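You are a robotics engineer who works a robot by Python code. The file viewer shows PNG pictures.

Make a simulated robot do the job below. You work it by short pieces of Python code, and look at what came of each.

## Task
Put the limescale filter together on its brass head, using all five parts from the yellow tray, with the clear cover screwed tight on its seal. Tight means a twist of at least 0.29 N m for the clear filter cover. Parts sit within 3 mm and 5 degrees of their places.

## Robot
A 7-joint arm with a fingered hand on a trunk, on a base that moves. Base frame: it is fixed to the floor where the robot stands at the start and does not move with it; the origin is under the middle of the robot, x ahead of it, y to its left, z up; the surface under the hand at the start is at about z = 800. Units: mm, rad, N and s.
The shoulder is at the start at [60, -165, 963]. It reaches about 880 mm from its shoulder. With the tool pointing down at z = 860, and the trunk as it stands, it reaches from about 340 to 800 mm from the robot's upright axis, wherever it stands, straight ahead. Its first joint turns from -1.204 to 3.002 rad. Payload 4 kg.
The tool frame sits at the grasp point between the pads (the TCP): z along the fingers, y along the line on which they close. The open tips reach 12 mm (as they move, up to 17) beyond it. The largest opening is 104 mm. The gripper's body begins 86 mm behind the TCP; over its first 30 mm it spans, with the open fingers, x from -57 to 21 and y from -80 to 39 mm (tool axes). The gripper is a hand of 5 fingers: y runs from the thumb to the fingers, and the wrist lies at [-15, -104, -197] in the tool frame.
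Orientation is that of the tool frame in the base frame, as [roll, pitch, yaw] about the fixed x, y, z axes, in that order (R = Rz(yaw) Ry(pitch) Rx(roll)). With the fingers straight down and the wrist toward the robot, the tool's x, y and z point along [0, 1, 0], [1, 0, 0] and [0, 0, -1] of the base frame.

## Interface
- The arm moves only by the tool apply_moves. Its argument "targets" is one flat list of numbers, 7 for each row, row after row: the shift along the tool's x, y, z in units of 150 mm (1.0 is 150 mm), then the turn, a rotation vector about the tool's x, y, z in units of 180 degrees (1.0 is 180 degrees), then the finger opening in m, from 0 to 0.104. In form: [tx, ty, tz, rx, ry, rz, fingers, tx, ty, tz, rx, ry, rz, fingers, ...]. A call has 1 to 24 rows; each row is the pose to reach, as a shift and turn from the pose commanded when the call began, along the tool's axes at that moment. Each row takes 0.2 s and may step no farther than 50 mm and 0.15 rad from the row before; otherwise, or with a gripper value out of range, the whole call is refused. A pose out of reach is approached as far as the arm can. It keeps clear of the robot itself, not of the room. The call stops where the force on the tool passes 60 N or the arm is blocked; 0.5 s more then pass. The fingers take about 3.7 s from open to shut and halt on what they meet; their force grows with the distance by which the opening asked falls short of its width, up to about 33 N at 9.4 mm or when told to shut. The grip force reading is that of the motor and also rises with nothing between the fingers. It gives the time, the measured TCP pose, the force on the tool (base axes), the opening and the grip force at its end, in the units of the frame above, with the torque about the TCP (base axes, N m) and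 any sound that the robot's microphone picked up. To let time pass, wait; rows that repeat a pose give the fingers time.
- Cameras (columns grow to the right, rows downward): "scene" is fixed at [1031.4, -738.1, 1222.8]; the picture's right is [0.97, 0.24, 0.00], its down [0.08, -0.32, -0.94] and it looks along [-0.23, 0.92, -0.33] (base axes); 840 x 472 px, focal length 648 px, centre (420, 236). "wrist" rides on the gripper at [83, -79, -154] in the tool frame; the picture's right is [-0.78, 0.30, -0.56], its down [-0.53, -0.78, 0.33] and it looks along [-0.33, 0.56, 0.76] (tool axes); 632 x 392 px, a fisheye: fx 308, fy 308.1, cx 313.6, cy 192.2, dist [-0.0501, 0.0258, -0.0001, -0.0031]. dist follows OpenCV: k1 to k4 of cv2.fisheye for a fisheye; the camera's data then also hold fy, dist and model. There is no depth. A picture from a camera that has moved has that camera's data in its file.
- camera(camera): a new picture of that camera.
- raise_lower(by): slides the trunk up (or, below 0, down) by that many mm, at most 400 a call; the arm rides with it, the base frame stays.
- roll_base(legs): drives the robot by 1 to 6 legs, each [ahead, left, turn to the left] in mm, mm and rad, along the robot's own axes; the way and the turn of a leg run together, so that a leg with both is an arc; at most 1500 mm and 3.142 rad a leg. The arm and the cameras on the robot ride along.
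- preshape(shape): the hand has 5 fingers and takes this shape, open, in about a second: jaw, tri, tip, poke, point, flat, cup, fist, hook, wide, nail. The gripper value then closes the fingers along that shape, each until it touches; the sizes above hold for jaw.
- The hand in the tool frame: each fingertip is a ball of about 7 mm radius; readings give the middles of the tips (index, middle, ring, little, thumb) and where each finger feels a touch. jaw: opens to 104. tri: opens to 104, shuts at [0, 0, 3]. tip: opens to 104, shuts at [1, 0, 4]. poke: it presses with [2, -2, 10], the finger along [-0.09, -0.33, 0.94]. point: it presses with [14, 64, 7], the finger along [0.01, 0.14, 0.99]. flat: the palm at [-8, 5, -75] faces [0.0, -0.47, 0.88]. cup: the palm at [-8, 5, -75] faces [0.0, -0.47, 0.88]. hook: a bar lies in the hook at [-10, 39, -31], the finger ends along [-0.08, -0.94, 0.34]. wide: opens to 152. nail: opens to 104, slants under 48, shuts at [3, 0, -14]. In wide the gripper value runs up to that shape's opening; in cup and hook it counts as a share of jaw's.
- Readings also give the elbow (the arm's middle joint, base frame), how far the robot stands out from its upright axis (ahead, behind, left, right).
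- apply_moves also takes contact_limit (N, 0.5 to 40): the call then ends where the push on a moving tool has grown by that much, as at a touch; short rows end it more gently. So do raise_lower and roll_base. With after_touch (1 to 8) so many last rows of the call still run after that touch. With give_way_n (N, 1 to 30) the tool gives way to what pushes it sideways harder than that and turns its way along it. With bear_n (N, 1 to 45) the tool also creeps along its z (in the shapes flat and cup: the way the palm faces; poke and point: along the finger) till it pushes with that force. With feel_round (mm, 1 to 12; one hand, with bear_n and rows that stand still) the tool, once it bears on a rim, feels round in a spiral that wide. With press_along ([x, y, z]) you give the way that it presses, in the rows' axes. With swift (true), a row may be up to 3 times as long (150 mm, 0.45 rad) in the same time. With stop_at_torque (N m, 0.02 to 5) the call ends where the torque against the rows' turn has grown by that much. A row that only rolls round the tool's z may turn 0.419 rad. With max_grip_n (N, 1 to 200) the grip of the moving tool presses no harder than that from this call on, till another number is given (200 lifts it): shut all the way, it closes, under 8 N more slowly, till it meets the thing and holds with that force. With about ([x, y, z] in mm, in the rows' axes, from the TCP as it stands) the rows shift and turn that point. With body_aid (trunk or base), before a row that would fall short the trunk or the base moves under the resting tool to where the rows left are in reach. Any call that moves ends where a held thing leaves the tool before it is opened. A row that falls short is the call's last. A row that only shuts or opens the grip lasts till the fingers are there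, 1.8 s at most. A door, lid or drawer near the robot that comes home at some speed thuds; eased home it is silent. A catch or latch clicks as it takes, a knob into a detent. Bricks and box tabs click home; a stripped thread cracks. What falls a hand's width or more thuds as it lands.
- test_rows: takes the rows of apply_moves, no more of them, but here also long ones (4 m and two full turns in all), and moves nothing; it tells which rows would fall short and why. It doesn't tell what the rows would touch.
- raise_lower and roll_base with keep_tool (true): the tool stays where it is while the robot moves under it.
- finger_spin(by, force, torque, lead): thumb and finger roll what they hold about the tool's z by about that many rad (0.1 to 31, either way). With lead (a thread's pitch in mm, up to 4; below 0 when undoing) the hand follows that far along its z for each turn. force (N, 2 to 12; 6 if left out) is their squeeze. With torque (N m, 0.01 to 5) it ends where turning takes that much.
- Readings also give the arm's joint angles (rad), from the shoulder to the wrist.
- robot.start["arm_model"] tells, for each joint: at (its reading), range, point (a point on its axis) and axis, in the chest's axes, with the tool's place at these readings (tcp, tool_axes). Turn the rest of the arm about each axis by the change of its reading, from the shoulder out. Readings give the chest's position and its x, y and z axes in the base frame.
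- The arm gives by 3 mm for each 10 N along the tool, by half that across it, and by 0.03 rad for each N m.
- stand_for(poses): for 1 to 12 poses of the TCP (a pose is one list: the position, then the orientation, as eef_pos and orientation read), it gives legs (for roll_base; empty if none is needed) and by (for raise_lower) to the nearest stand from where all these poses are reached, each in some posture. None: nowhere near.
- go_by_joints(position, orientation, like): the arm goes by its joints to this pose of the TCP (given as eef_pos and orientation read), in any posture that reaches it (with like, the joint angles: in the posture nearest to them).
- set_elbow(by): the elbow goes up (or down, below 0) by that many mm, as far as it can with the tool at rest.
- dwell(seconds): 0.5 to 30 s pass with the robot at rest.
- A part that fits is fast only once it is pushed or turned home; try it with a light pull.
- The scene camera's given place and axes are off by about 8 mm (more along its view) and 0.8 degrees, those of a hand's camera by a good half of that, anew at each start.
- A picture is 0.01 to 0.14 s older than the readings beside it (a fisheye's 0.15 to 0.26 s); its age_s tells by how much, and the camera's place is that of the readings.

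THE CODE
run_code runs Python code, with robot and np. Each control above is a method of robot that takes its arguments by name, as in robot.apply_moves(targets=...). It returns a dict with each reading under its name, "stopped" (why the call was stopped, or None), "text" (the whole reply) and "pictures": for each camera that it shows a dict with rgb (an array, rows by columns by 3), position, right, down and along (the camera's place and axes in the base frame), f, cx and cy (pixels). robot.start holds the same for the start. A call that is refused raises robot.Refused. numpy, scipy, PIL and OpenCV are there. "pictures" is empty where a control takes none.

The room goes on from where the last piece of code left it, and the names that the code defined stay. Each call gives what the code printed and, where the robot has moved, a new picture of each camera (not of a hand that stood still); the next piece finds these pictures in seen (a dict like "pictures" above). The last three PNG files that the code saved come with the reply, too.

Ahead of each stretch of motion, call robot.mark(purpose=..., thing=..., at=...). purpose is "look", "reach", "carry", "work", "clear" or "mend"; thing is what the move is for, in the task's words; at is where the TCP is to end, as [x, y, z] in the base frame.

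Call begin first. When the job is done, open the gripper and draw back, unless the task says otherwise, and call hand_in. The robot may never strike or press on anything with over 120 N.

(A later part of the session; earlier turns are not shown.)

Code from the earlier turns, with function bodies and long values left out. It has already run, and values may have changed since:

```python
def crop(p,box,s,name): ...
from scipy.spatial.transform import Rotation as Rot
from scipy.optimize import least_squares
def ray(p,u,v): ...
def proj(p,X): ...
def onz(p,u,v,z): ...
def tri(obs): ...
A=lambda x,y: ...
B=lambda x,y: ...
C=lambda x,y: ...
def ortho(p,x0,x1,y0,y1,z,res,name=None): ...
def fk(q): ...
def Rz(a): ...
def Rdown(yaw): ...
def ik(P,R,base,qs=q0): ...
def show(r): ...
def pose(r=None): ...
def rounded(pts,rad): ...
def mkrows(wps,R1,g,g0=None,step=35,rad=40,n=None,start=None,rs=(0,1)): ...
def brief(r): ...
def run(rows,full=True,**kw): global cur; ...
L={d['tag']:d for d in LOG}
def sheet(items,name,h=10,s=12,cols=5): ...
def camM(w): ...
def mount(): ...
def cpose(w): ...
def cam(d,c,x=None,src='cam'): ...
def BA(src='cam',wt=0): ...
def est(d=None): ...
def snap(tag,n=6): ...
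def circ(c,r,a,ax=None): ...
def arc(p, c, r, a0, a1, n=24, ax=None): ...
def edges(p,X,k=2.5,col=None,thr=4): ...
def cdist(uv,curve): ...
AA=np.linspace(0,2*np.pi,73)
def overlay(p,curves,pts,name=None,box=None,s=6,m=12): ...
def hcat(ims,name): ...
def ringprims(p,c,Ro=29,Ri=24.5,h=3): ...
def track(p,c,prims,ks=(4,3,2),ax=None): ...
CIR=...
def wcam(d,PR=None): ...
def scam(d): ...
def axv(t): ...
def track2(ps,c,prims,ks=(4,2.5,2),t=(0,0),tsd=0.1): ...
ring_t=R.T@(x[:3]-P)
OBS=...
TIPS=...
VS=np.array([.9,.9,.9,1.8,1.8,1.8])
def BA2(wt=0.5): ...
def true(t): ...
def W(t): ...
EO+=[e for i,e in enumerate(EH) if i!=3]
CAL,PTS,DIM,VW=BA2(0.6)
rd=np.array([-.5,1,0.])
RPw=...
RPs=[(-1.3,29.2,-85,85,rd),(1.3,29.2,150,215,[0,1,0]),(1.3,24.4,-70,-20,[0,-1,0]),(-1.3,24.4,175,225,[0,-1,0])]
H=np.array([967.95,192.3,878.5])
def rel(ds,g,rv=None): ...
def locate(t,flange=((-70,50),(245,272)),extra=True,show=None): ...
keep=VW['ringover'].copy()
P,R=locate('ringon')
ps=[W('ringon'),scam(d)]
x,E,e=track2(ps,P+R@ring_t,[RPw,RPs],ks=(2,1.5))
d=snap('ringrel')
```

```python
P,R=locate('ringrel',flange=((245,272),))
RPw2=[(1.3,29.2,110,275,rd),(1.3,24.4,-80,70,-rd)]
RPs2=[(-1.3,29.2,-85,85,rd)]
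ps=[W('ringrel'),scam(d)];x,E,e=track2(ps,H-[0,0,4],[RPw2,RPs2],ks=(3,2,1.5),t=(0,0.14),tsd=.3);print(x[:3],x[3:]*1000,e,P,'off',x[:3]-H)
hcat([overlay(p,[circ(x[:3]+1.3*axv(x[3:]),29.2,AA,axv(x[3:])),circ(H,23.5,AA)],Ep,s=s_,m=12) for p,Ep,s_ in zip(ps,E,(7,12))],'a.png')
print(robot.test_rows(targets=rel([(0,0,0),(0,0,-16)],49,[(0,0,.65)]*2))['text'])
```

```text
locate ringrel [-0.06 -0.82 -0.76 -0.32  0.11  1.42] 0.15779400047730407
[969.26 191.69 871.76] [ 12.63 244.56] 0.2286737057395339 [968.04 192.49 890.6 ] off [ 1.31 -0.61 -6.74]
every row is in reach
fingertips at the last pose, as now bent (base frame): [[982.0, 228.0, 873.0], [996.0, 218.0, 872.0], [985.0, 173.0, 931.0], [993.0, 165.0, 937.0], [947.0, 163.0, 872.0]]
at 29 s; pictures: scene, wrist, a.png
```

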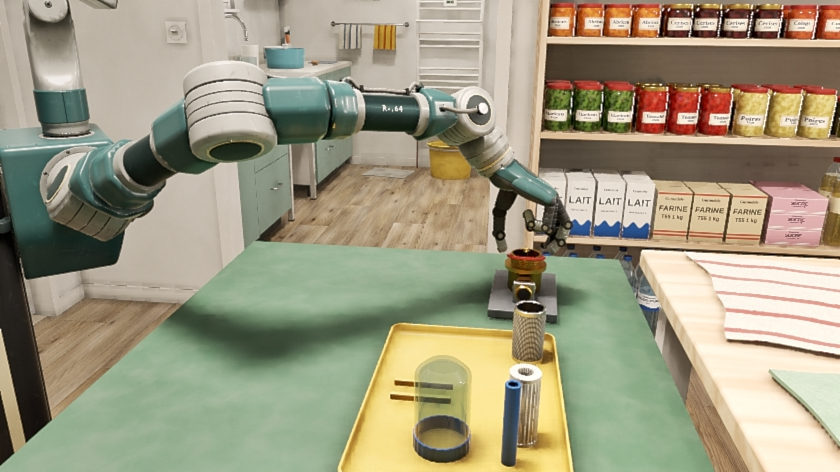

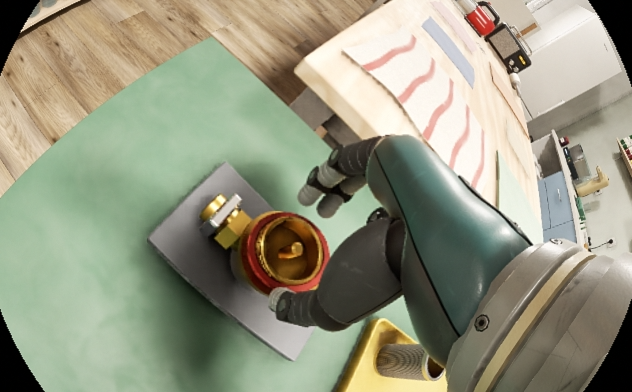

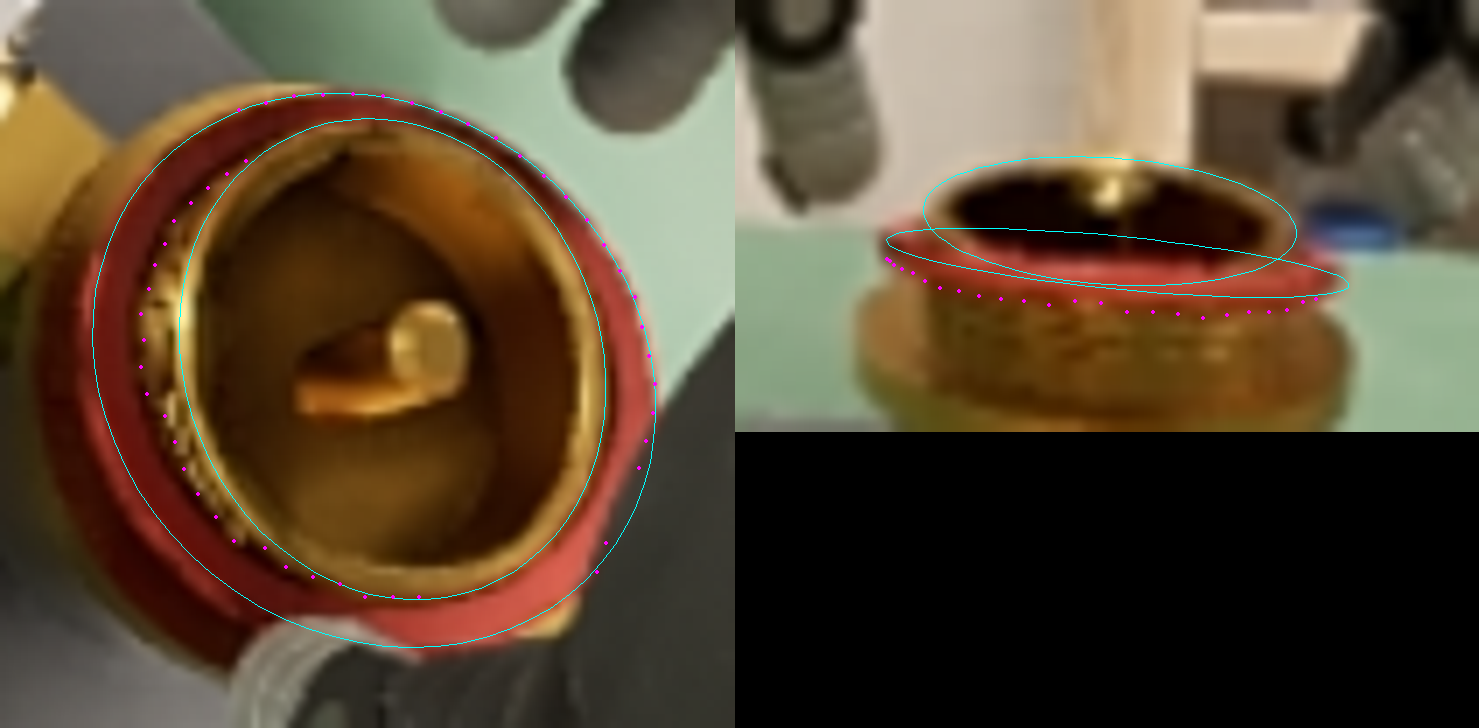

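```python
robot.mark(purpose='work',thing='red seal, pushed down onto the flange',at=[968,192,876])
n=7
r=run(rel([(0,0,1.5*min(1,(i+1)/3)) for i in range(n)],49,[(0,0,.75*(i+1)/n) for i in range(n)]))
d=snap('ringpush0');P,R=est(d);print(P)
for j in (0,1,4):
    q=P+R@np.array(r['fingertips'][j])-H;print(j,q,np.hypot(*q[:2]))
p=wcam(d)
overlay(p,[circ(H,23.5,AA),circ(H,20.5,AA)],[],'a.png',box=(225,185,350,315),s=7)
crop(d['s'],(495,225,560,285),12,'b.png')
```

```text
t: 30.9
eef_pos: [969.2, 193.4, 893.7]
orientation: [3.139, 0.002, 2.624]
force: [0.2, 0.4, -0.7]
wrist_torque: [0.02, 0.02, -0.02]
grip_width: 48.7
grip_force: 0.1
shape: tri
fingertips: [[8.6, 32.1, 3.8], [-9.2, 32.3, 4.3], [-25.3, -7.0, -54.8], [-37.0, -7.7, -61.8], [-0.3, -33.0, 3.7]]
joint angles: [-0.86, 2.07, 0.791, 0.995, 2.206, -1.052, -0.517]
elbow: [654.1, -71.1, 1064.9]
joints allow a turn about the tool's z of: [2.269, -0.524]
trunk travel left (down, up): [-457.0, 453.0]
robot x, y, heading: [182.5, 97.8, 0.803]
stands out: [680.0, 240.0, 240.0, 593.0]
chest position: [187.7, 98.4, 962.7]
chest axes: [[0.6936, 0.7204, -0.0024], [-0.7204, 0.6936, 0.0041], [0.0047, -0.0011, 1.0]]
ringpush0 campose [970.27 193.78 893.01] [3.1374, 0.0016, 2.6268]
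[969.73 193.59 893.35]
0 [10.16 33.46 11.15] 34.96861008056742
1 [25.74 24.85 10.68] 35.77835720056237
4 [-14.23 -27.55  11.04] 31.008971763493562
at 31 s; pictures: scene, wrist, a.png, b.png
```

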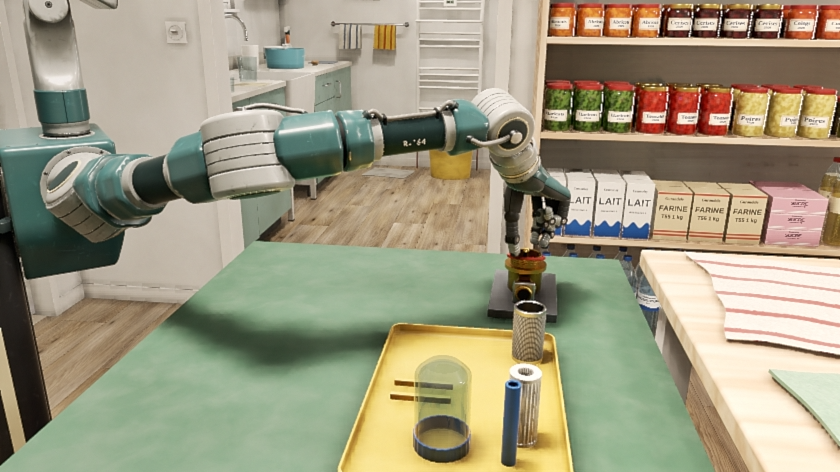

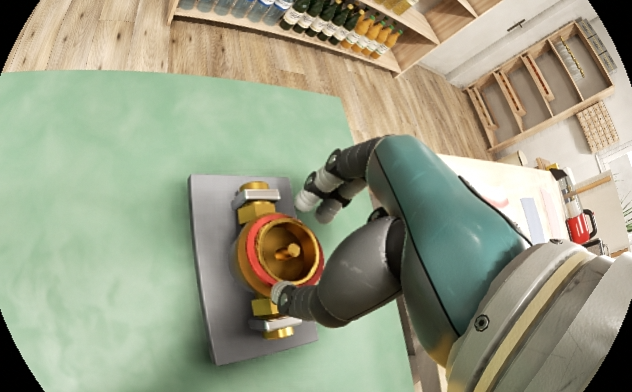

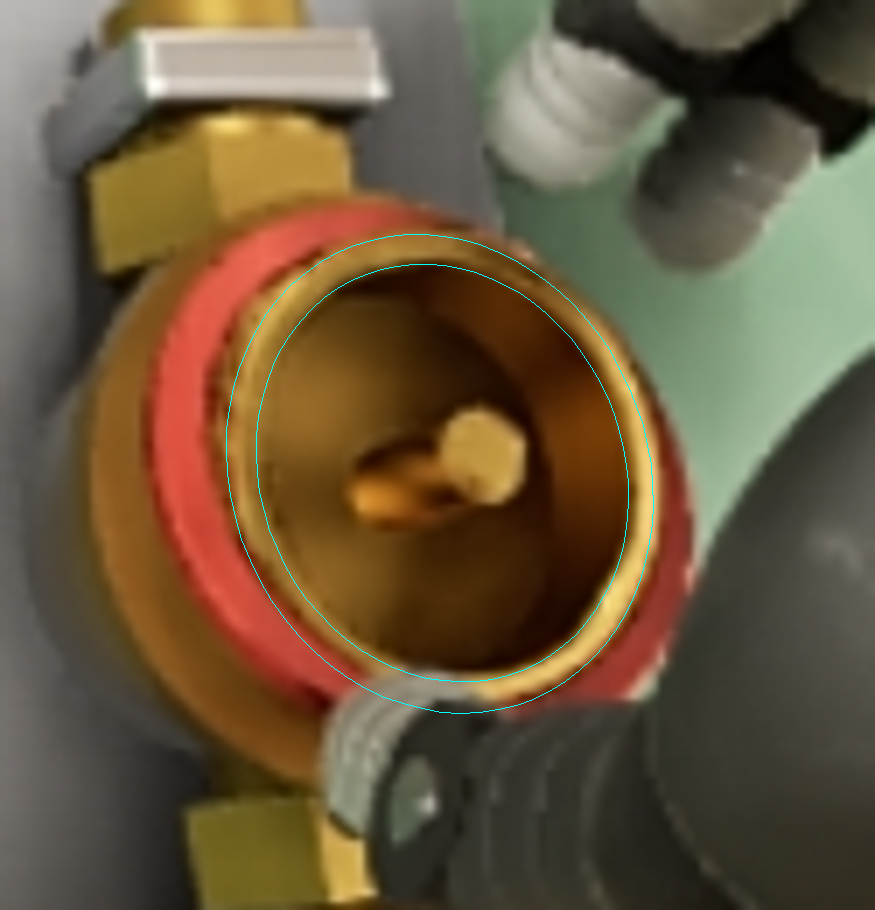

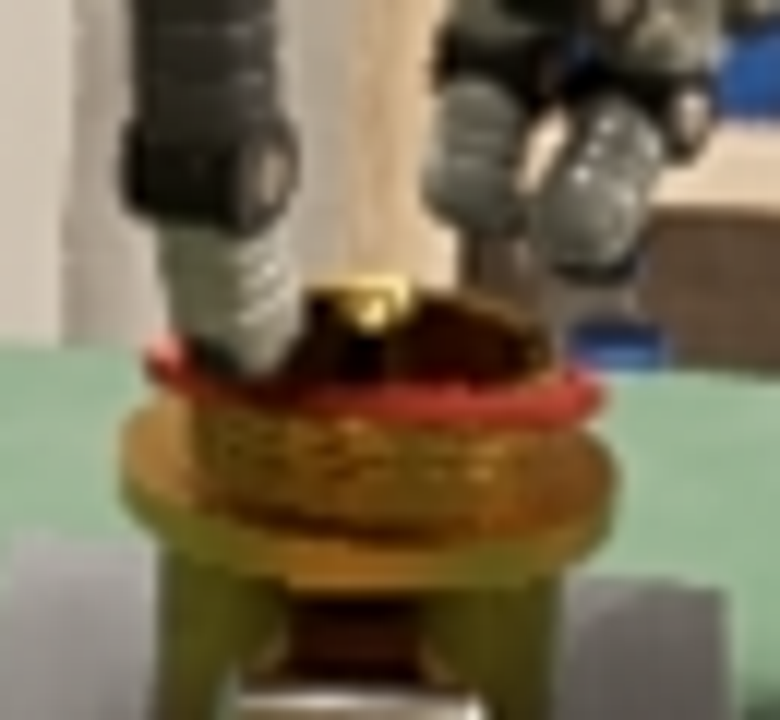

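```python
r=run(rel([(-1.2,-0.6,-z) for z in (2,4,6,8,10,12,14,16,17.5,19)],49),contact_limit=5)
d=snap('ringpush1')
crop(d['w'],(225,185,350,315),7,'a.png')
crop(d['s'],(495,225,560,285),12,'b.png')
```

```text
t: 33.4
eef_pos: [967.9, 192.5, 875.2]
orientation: [3.135, 0.004, 2.622]
force: [1.2, 0.9, 0.9]
wrist_torque: [0.04, -0.02, -0.02]
grip_width: 49.0
grip_force: 0.0
shape: tri
fingertips: [[8.6, 32.1, 3.8], [-9.1, 30.8, 5.3], [-25.3, -7.0, -54.8], [-37.0, -7.7, -61.8], [-0.3, -33.0, 3.7]]
touch: [-, [-7.6, 27.6, 9.3], -, -, -]
joint angles: [-0.874, 2.046, 0.784, 1.035, 2.196, -1.009, -0.51]
elbow: [651.6, -77.4, 1060.1]
joints allow a turn about the tool's z of: [2.269, -0.524]
trunk travel left (down, up): [-457.0, 453.0]
robot x, y, heading: [182.5, 97.8, 0.803]
stands out: [679.0, 240.0, 240.0, 592.0]
chest position: [187.4, 98.3, 962.8]
chest axes: [[0.6936, 0.7204, -0.0022], [-0.7204, 0.6936, 0.004], [0.0044, -0.0012, 1.0]]
ringpush1 campose [968.2  193.67 875.64] [3.1354, 0.0013, 2.6223]
at 33 s; pictures: scene, wrist, a.png, b.png
```

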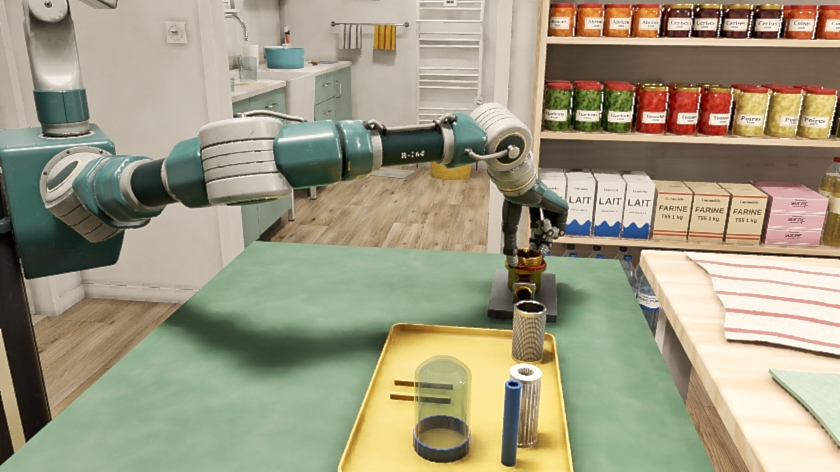

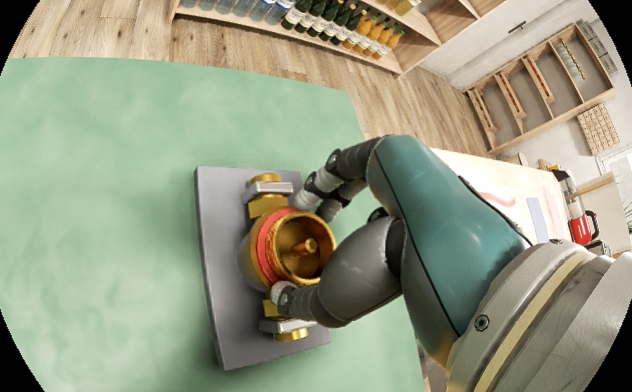

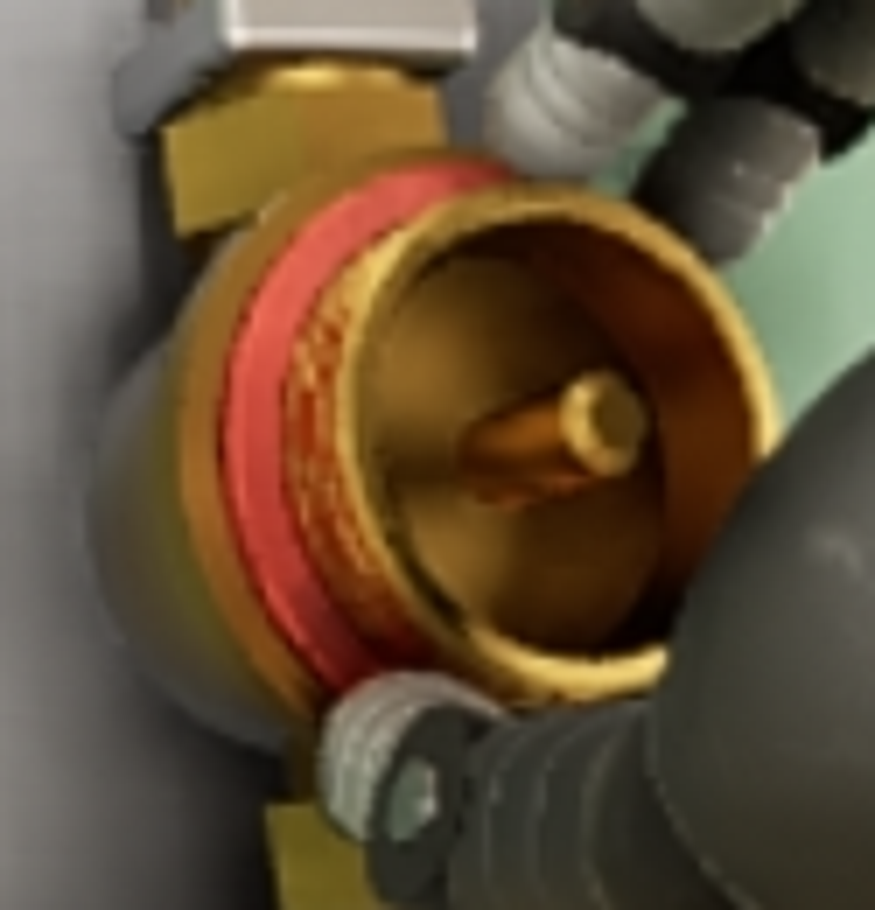

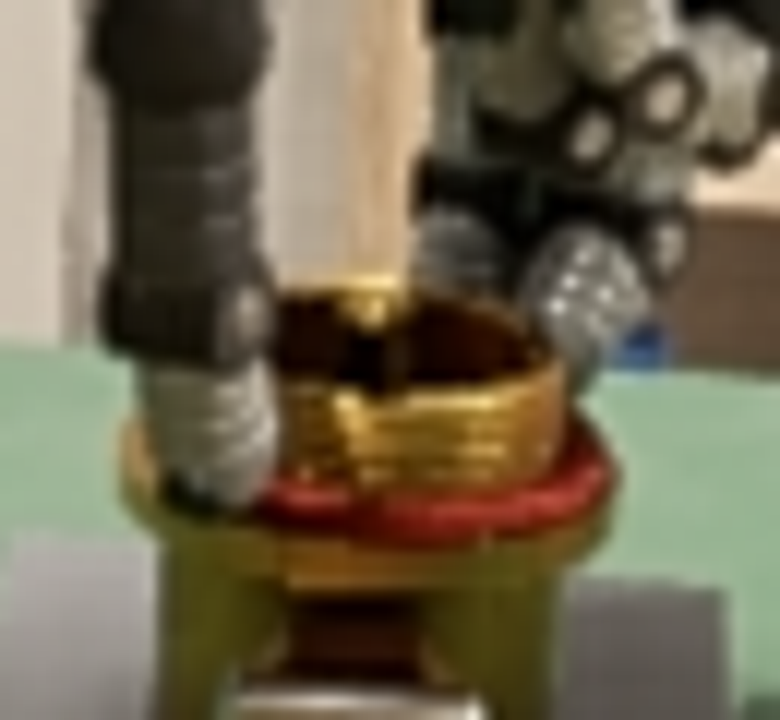

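```python
def setg(rows,gs):
    rows=list(rows)
    for i in range(len(rows)//7): rows[7*i+6]=gs[min(i,len(gs)-1)]/1000
    return rows
T=PTS['tube'].copy()
robot.mark(purpose='reach',thing='blue tube',at=[float(T[0]),float(T[1]),882])
P,R=est(d)
rows=setg(mkrows([(P[0],P[1],945),(T[0],T[1]+15,945),(T[0],T[1],912)],Rdown(-0.1),32,start=(P,R),n=20,rad=40,rs=(0.08,0.9)),[53,53,53,53,32])
print(robot.test_rows(targets=rows)['text'])
r=run(rows);d=snap('tubehover')
crop(d['w'],(170,130,400,380),4,'a.png')
crop(d['s'],(400,290,590,472),5,'b.png')
crop(d['s'],(495,225,560,285),12,'c.png')
```

```text
every row is in reach
fingertips at the last pose, as now bent (base frame): [[1023.0, -204.0, 907.0], [1020.0, -222.0, 907.0], [981.0, -234.0, 966.0], [979.0, -246.0, 973.0], [957.0, -206.0, 908.0]]
t: 38.1
eef_pos: [991.7, -209.6, 910.2]
orientation: [-3.134, 0.002, 1.474]
force: [0.3, 0.5, -0.6]
wrist_torque: [0.02, -0.01, 0.0]
grip_width: 32.8
grip_force: 0.0
shape: tri
fingertips: [[8.8, 23.2, 3.7], [-8.0, 23.4, 3.9], [-25.3, -7.0, -54.8], [-36.4, -7.2, -61.6], [0.1, -24.2, 3.5]]
joint angles: [0.138, 1.517, 0.604, 0.935, 0.965, -1.468, 0.084]
elbow: [600.0, -193.4, 956.4]
joints allow a turn about the tool's z of: [1.396, -0.524]
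trunk travel left (down, up): [-457.0, 453.0]
robot x, y, heading: [182.5, 97.8, 0.803]
stands out: [383.0, 240.0, 240.0, 853.0]
chest position: [188.2, 98.5, 961.4]
chest axes: [[0.6936, 0.7204, -0.0009], [-0.7204, 0.6936, 0.0051], [0.0043, -0.0029, 1.0]]
tubehover campose [ 989.55 -209.74  910.71] [-3.1332, 0.0001, 1.473]
at 38 s; pictures: scene, wrist, a.png, b.png, c.png
```

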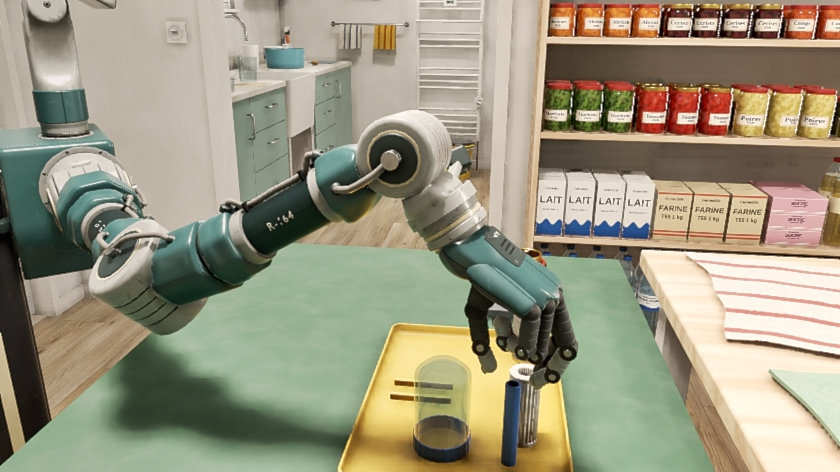

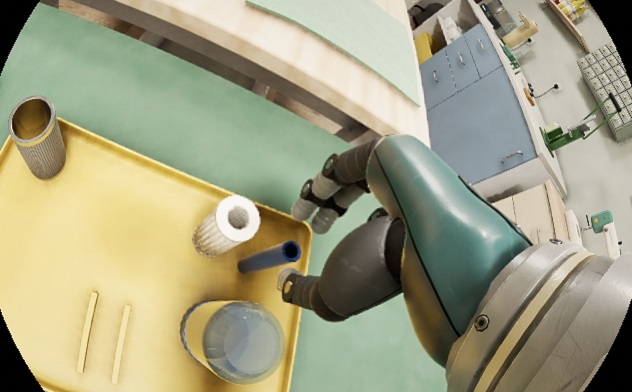

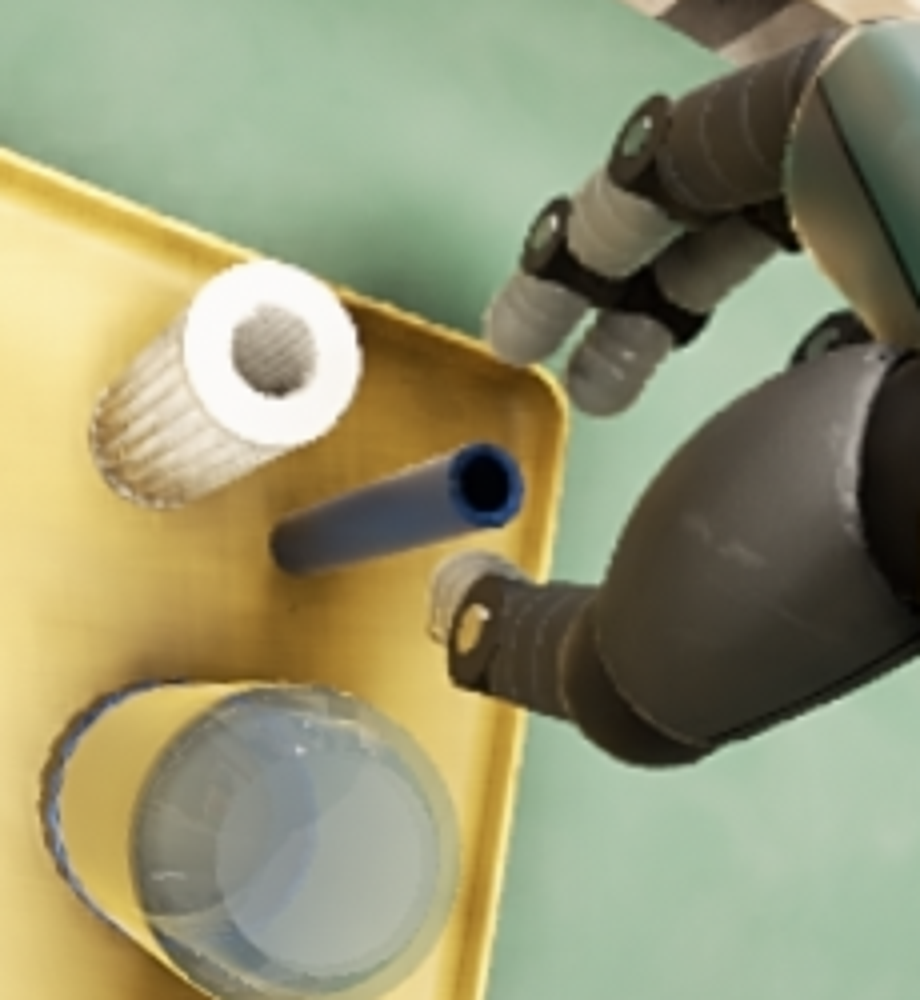

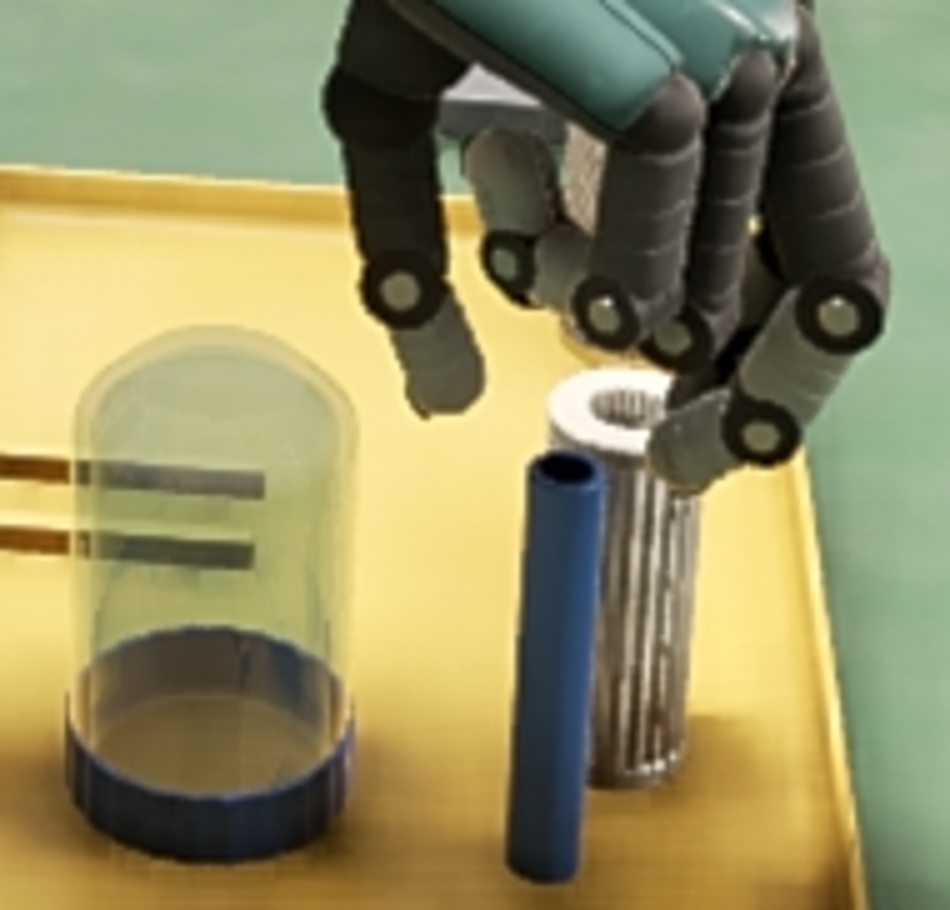

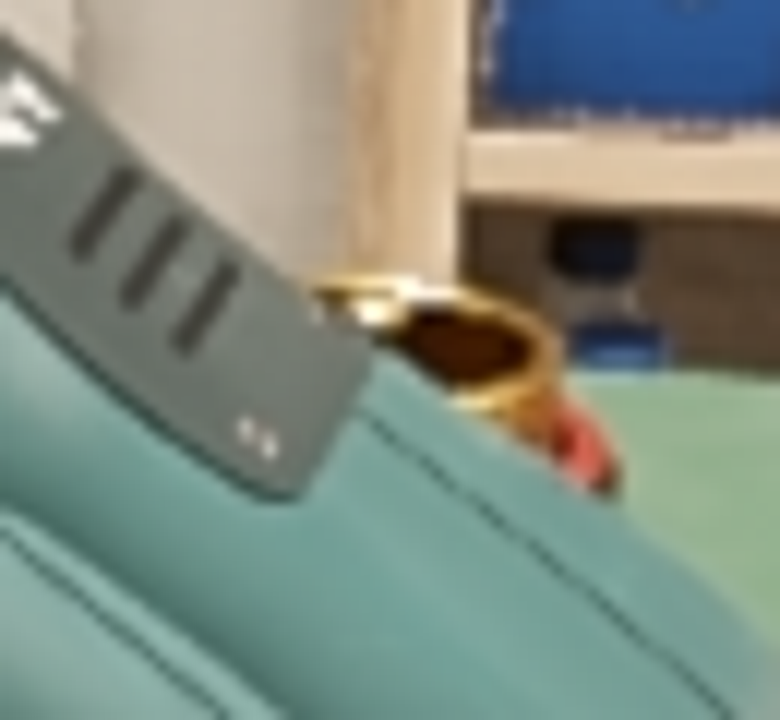

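```python
OBS+=[('tube','tubehover','w',290.75,250.5),('cart','tubehover','w',237.9,217.3)]
TIPS+=[('tubehover','s',4,488.7,364.7),('tubehover','s',1,536.5,379.9),('tubehover','w',0,300.2,210.7),('tubehover','w',1,320.2,224.5),('tubehover','w',4,288.2,278.7)]
p=wcam(d);ims=[]
cc,E,e=track(p,PTS['slv'],[(0,16.5,0,352,[0,.3,1])]);print(cc,e);EO.append(('tubehover','w','slv_it',E[0]));ims.append(overlay(p,[circ(cc,16.5,AA)],E,s=5,m=8))
cc,E,e=track(p,PTS['cart'],[(0,15.8,95,265,[0,0,-1]),(0,7.7,0,352,[0,0,1])]);print(cc,e);EO+=[('tubehover','w','cart_ot',E[0]),('tubehover','w','cart_it',E[1])];ims.append(overlay(p,[circ(cc,15.8,AA)],E,s=5,m=8))
cc,E,e=track(p,PTS['tube'],[(0,7,95,265,[1,0,0]),(0,4.7,0,352,[0,0,1])],ks=(3,2,1.5));print(cc,e);EO+=[('tubehover','w','tube_ot',E[0]),('tubehover','w','tube_it',E[1])];ims.append(overlay(p,[circ(cc,7,AA)],E,s=5,m=8))
CIR.update(cart_ot=('cart','0','Co'),cart_it=('cart','0','Ci'),tube_ot=('tube','0','To'),tube_it=('tube','0','Ti'));DIM.update(Co=15.8,Ci=7.7,To=7,Ti=4.7)
for t in ('ringpush0',):
    p=wcam(L[t]);cc,E,e=track(p,H,[(0,20.5,85,380,[.5,1,0])]);print(cc,e);EO.append((t,'w','neck_it',E[0]));ims.append(overlay(p,[circ(cc,20.5,AA)],E,s=5,m=8))
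hcat(ims,'a.png')
it=[]
for n in ['pFL','pFR','pBL','pBR','tB']:
    uv=proj(p,PTS[n])[0];it.append((p,*uv,f'{n} {uv}'))
sheet(it,'b.png')
```

```text
[989.56   0.83 877.79] 0.09872252427799441
[ 998.63 -169.78  886.75] 0.19164239184496296
[ 987.27 -206.55  902.29] 0.1945710616090588
[967.89 192.52 879.7 ] 0.2685552950168426
at 38 s; pictures: a.png, b.png
```

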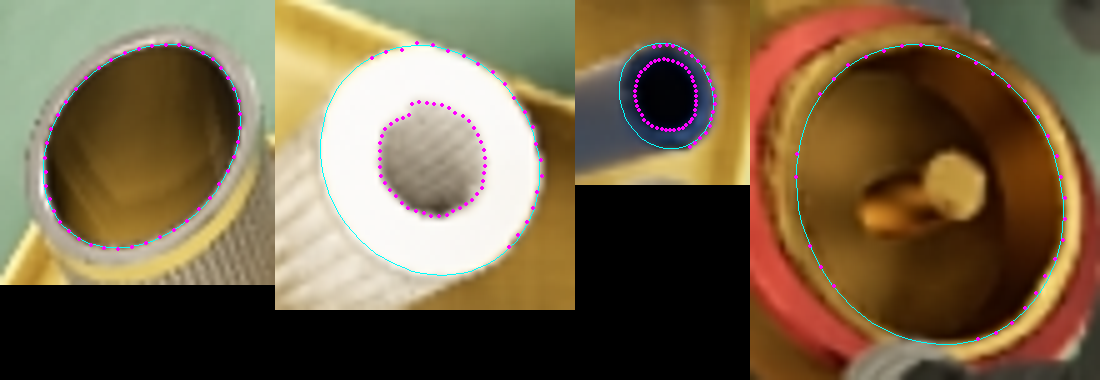

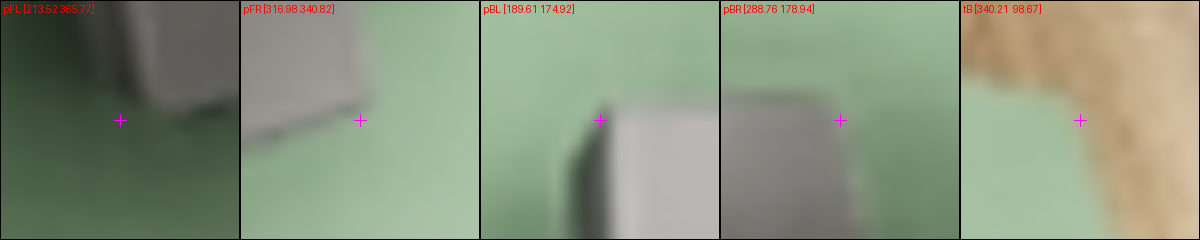

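```python
OBS+=[('pFL','ringpush0','w',216.0,365.0),('pFR','ringpush0','w',317.8,338.9),('pBL','ringpush0','w',190.4,173.0),('pBR','ringpush0','w',288.2,176.5),('tB','ringpush0','w',339.3,96.8)]
CAL,PTS,DIM,VW=BA2(0.6);H=PTS['head'].copy()
CV=np.array([921,-198,804.]);ims=[]
prof=[(0,29),(17,29),(17,27),(80,27),(92,23),(102,15)]
for p,s_ in [(W('tubehover'),5),(scam(L['pass']),6),(W('start'),8)]:
    ims.append(overlay(p,[circ(CV+[0,0,z],r_,AA) for z,r_ in prof],[],s=s_,m=6))
hcat(ims,'a.png')
ims=[]
for p,s_ in [(W('tubehover'),5),(scam(L['pass']),6)]:
    cs=[]
    for n,r_ in (('tube',7.2),('cart',15.9)):
        c=PTS[n];cs+=[circ(c,r_,AA),circ([c[0],c[1],804.5],r_,AA)]
    ims.append(overlay(p,cs,[],s=s_,m=6))
hcat(ims,'b.png')
print(true('tubehover')[0])
```

```text
0.6 cost 156.4401724089155 rms 0.3226710325953828 
cal [ -0.9  -12.29  -0.91   6.39   5.51  -7.83  -6.02  -0.42  -8.93  -4.37  -0.9    1.05] 
sd [1.74 2.29 2.39 2.21 2.   1.48 0.5  0.51 0.62 1.82 1.61 1.69] 
tips [ 1.64  1.76 -0.76  1.31  0.77  0.85  1.3   0.91 -0.46 -0.32  0.54  0.48 -1.11 -1.18 -0.03 -0.5   0.06 -0.24  0.08 -1.01 -0.3   1.05  0.65  0.15  0.96  0.16
  0.05  1.   -0.36 -0.22  0.4  -1.24  0.42 -0.65  0.5   1.   -0.36  0.69  0.31 -0.26  0.25  0.04 -0.55 -1.45 -0.67  1.42]
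{'cart': array([ 999.47, -168.96,  884.12]), 'head': array([968.13, 192.54, 878.39]), 'pBL': array([914.36, 268.02, 816.92]), 'pBR': array([1012.91,  275.11,  816.9 ]), 'pFL': array([923.72, 110.43, 816.82]), 'pFR': array([1022.64,  116.83,  816.71]), 'ring': array([912.43, -28.36, 806.2 ]), 'slv': array([990.45,   3.67, 875.72]), 'spig': array([968.31, 192.68, 883.03]), 'tA': array([431.84, 337.77, 800.85]), 'tB': array([1121.61,  417.4 ,  800.85]), 'tube': array([ 990.69, -209.62,  892.7 ])}
{'hr': 1.01, 'Ro': 29.55, 'Ri': 24.08, 'Si': 16.54, 'Ni': 20.6, 'No': 22.75, 'hf': 16.18, 'Fo': 32.02, 'hb': 15.33, 'Co': 16.03, 'Ci': 7.78, 'To': 7.44, 'Ti': 4.94}
{'pass': array([-1.46,  1.53, -0.26,  1.07,  0.41,  5.7 ]), 'ringhover': array([ 0.74, -0.75, -1.21,  0.06,  0.21, -0.78]), 'ringlow': array([ 0.17, -0.77,  0.64, -0.46,  0.39,  0.91]), 'ringover': array([-0.02, -0.79,  0.4 ,  0.55,  0.71, -0.5 ]), 'ringpush0': array([-0.34, -0.38, -0.15, -2.08, -0.26, -6.48]), 'stand': array([ 0.28,  1.14,  0.23,  0.97, -0.53,  2.78]), 'start': array([ 0.34, -0.29,  0.62,  0.21, -1.9 , -0.83]), 'tubehover': array([-0.06,  1.11, -0.46, -0.23,  0.52, -1.03])}
[ 990.56 -208.56  910.  ]
at 38 s; pictures: a.png, b.png
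```

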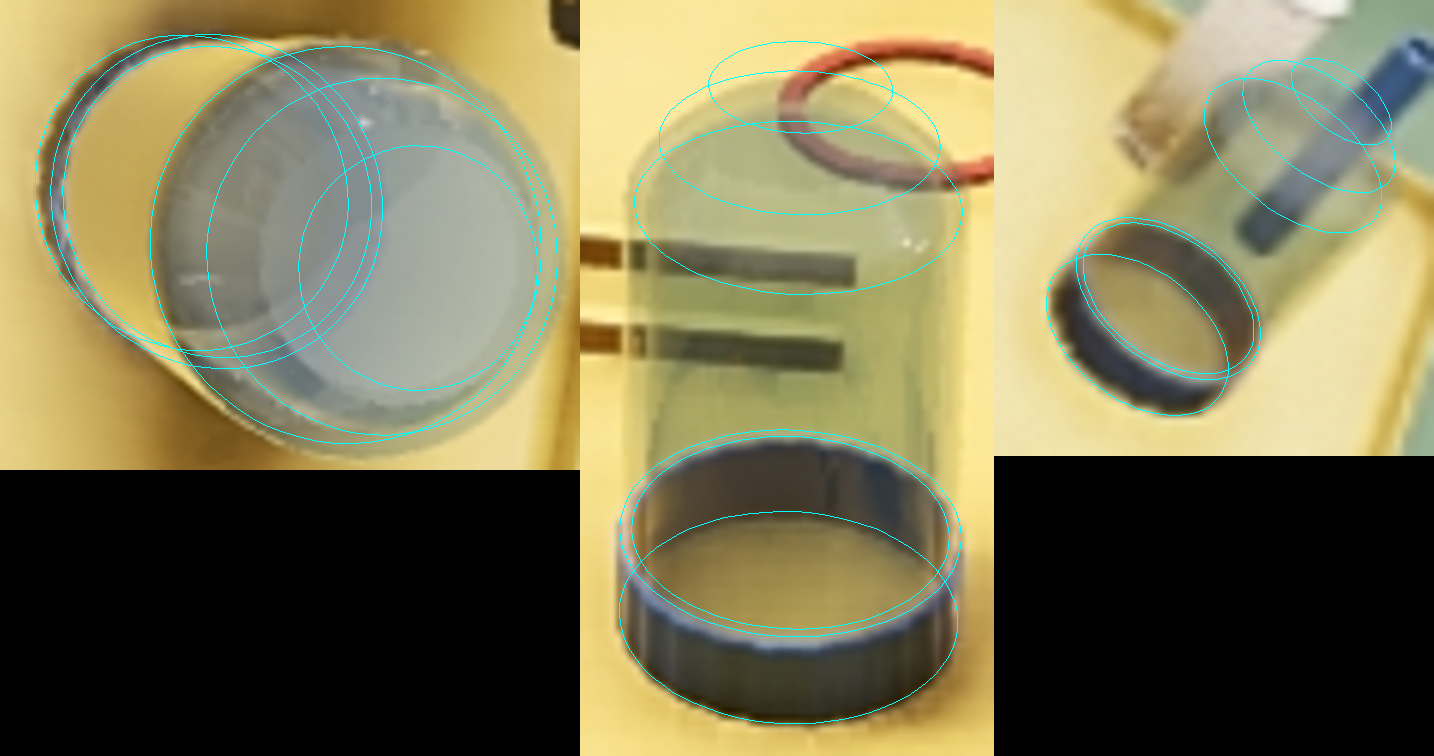

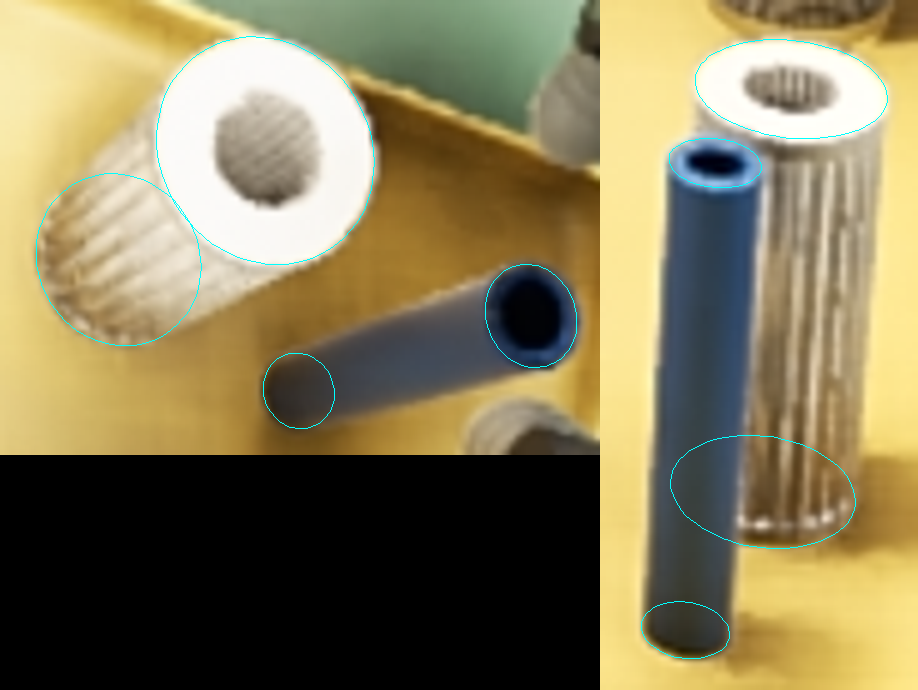

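```python
T=PTS['tube'].copy();R1=Rdown(-0.1);tg=np.array([T[0],T[1],880])-R1@[0.2,1.1,0]
rows=setg(mkrows([(tg[0],tg[1],900),tg],R1,26,start=true('tubehover'),n=4,rad=5),[32,26])
r=run(rows,full=False);print(r['elbow'],r['fingertips'])
d=snap('tubelow');P,R=est(d);p=wcam(d)
def fixz(p,c,prims,ks=(3,2,1.5)):
    c=np.array(c,float)
    for k in ks:
        E=[edges(p,arc(p,c+[0,0,dz],r,a0,a1,max(5,int((a1-a0)/8))),k,col) for dz,r,a0,a1,col in prims]
        f=lambda x:np.concatenate([cdist(e,proj(p,circ([x[0],x[1],c[2]+pr[0]],pr[1],AA))) for e,pr in zip(E,prims)])
        s=least_squares(f,c[:2],loss='cauchy',f_scale=.5);c[:2]=s.x
    return c,E,np.median(abs(s.fun))
cc,E,e=fixz(p,T,[(0,4.94,0,352,[0,0,1])]);print(cc,e,'tool',R.T@(cc-P))
overlay(p,[circ(cc,7.2,AA)],E,'a.png',box=(230,180,370,320),s=6)
crop(d['s'],(440,330,590,472),6,'b.png')
```

```text
t 39.4 stopped: None | pos [989.3, -211.8, 881.5] ori [-3.14, -0.003, 1.472] F [-0.6, 0.0, 0.6] T [0.01, 0.04, 0.0] grip 27.7 0.0
[601.2, -189.6, 921.9] [[9.4, 19.4, 3.5], [-8.9, 20.6, 3.8], [-25.3, -7.0, -54.8], [-37.4, -8.1, -61.9], [0.2, -21.0, 3.3]]
tubelow campose [ 990.26 -211.84  881.53] [-3.1414, -0.0012, 1.4734]
[ 991.57 -209.15  892.7 ] 0.3497285081918634 tool [  2.85   1.51 -11.18]
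at 39 s; pictures: scene, wrist, a.png, b.png
```

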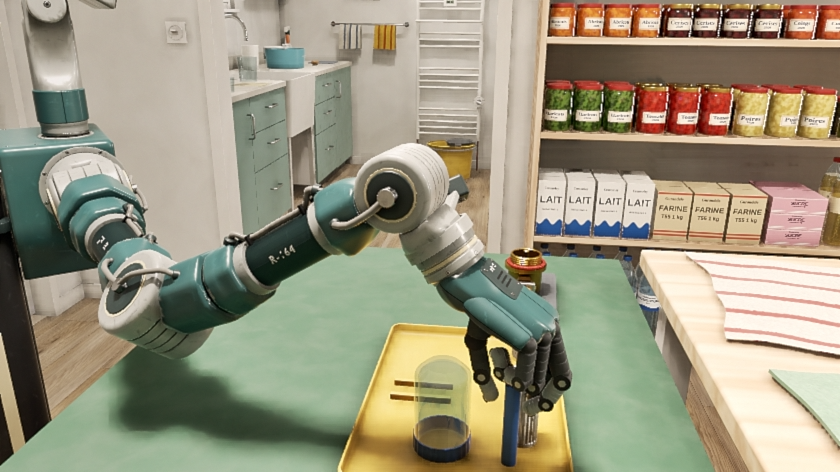

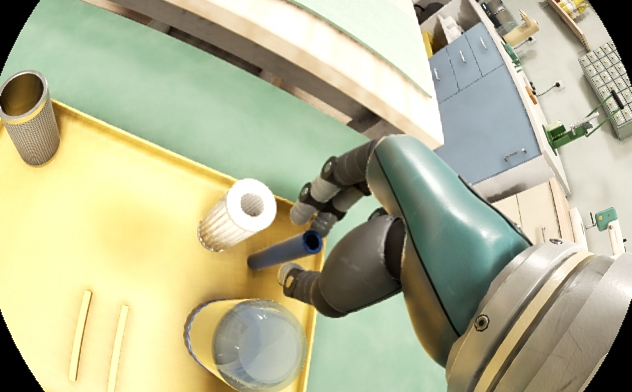

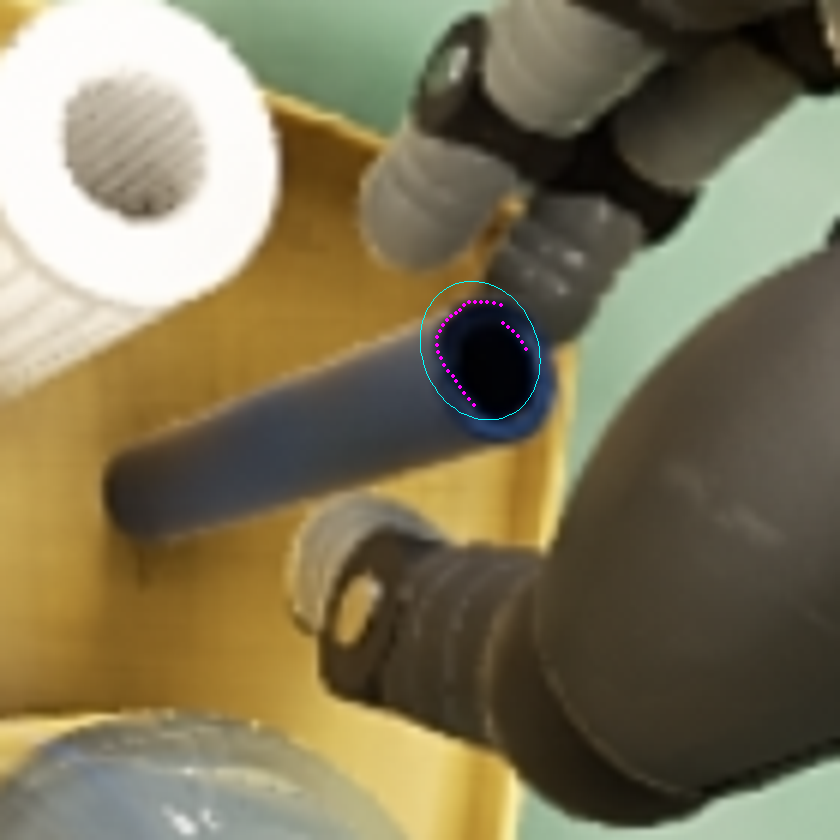

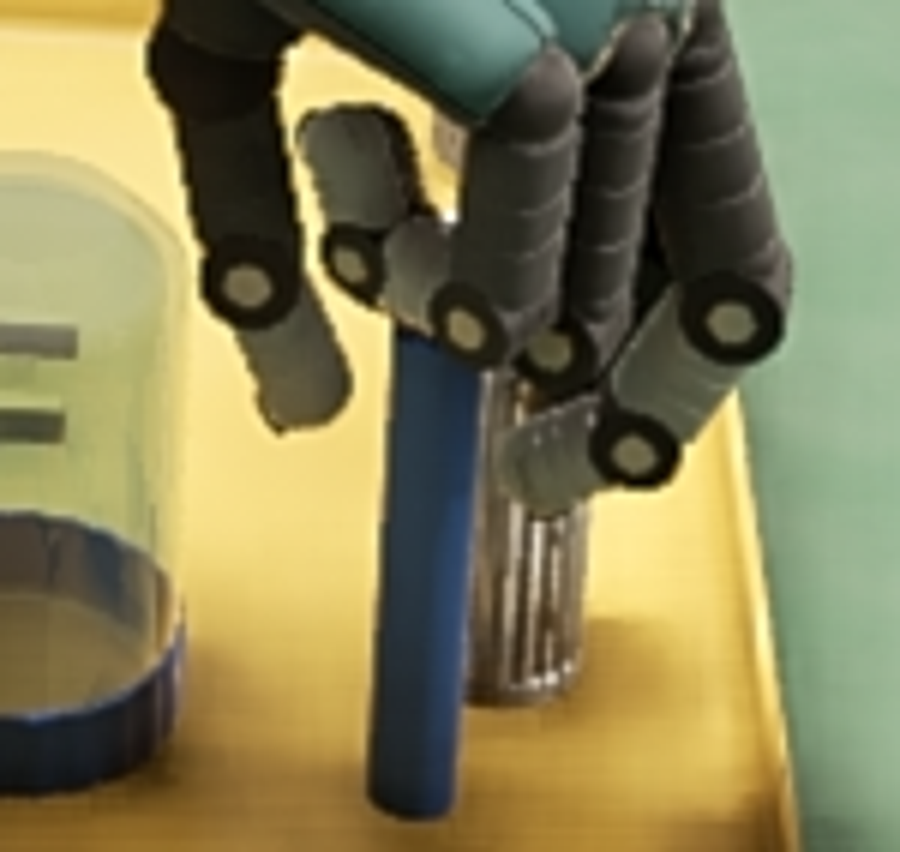

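```python
c0=onz(p,312.0,241.2,T[2]);cc,E,e=fixz(p,c0,[(0,4.94,0,352,[0,0,1])],ks=(1.5,1.5));print(c0,cc,e,'tool',R.T@(cc-P))
cc2,E2,e=fixz(p,PTS['cart'],[(0,16.03,95,265,[0,0,-1]),(0,7.78,0,352,[0,0,1])],ks=(4,2,1.5));print(cc2-PTS['cart'],e)
s_=scam(d)
for j,uv in ((4,(440+303/6-.5,330+382/6-.5)),(1,(440+548/6-.5,330+468/6-.5))):
    print(proj(s_,P+R@np.array(r['fingertips'][j])),uv)
```

```text
[ 990.21 -211.24  892.7 ] [ 990.1  -211.37  892.7 ] 0.19691940753602297 tool [  0.5    0.26 -11.19]
[-0.57 -1.47  0.  ] 0.18523230353081124
[[489.07 393.67]] (490.0, 393.1666666666667)
[[530.51 407.89]] (530.8333333333334, 407.5)
at 39 s; pictures: none, as the robot has not moved
```

```python
r=run([0.3/150,-0.7/150,1/150,0,0,0,0.0]*6,max_grip_n=8)
d=snap('tubegrip');P,R=est(d);p=wcam(d)
overlay(p,[circ(cc,7.2,AA),circ([cc[0],cc[1],804.5],7.2,AA)],[],'a.png',box=(230,180,370,320),s=6)
overlay(scam(d),[circ(T,7.2,AA),circ([T[0],T[1],804.5],7.2,AA)],[],'b.png',box=(440,330,590,472),s=6)
```

```text
t: 41.0
eef_pos: [989.3, -212.2, 879.6]
orientation: [-3.14, -0.003, 1.472]
force: [0.3, -0.3, -0.3]
mean force: [-0.09, 0.22, 0.25]
wrist_torque: [0.05, 0.01, -0.02]
grip_width: 8.9
grip_force: 8.3
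shape: tri
fingertips: [[8.7, 10.0, 3.9], [-10.1, 8.8, 3.4], [-24.6, -6.9, -59.2], [-35.5, -7.9, -65.8], [0.3, -11.3, 1.7]]
touch: [[6.2, 6.6, 3.3], [-5.7, 4.8, 4.0], -, -, [-0.4, -7.3, 2.4]]
joint angles: [0.143, 1.401, 0.709, 0.998, 0.833, -1.489, 0.058]
elbow: [604.6, -188.0, 924.3]
joints allow a turn about the tool's z of: [1.571, -0.524]
trunk travel left (down, up): [-457.0, 453.0]
robot x, y, heading: [182.5, 97.8, 0.803]
stands out: [375.0, 240.0, 240.0, 852.0]
chest position: [188.3, 98.5, 961.4]
chest axes: [[0.6936, 0.7204, -0.0009], [-0.7204, 0.6936, 0.0051], [0.0043, -0.0029, 1.0]]
tubegrip campose [ 987.52 -211.21  880.56] [-3.1409, -0.0016, 1.4727]
at 41 s; pictures: scene, wrist, a.png, b.png
```

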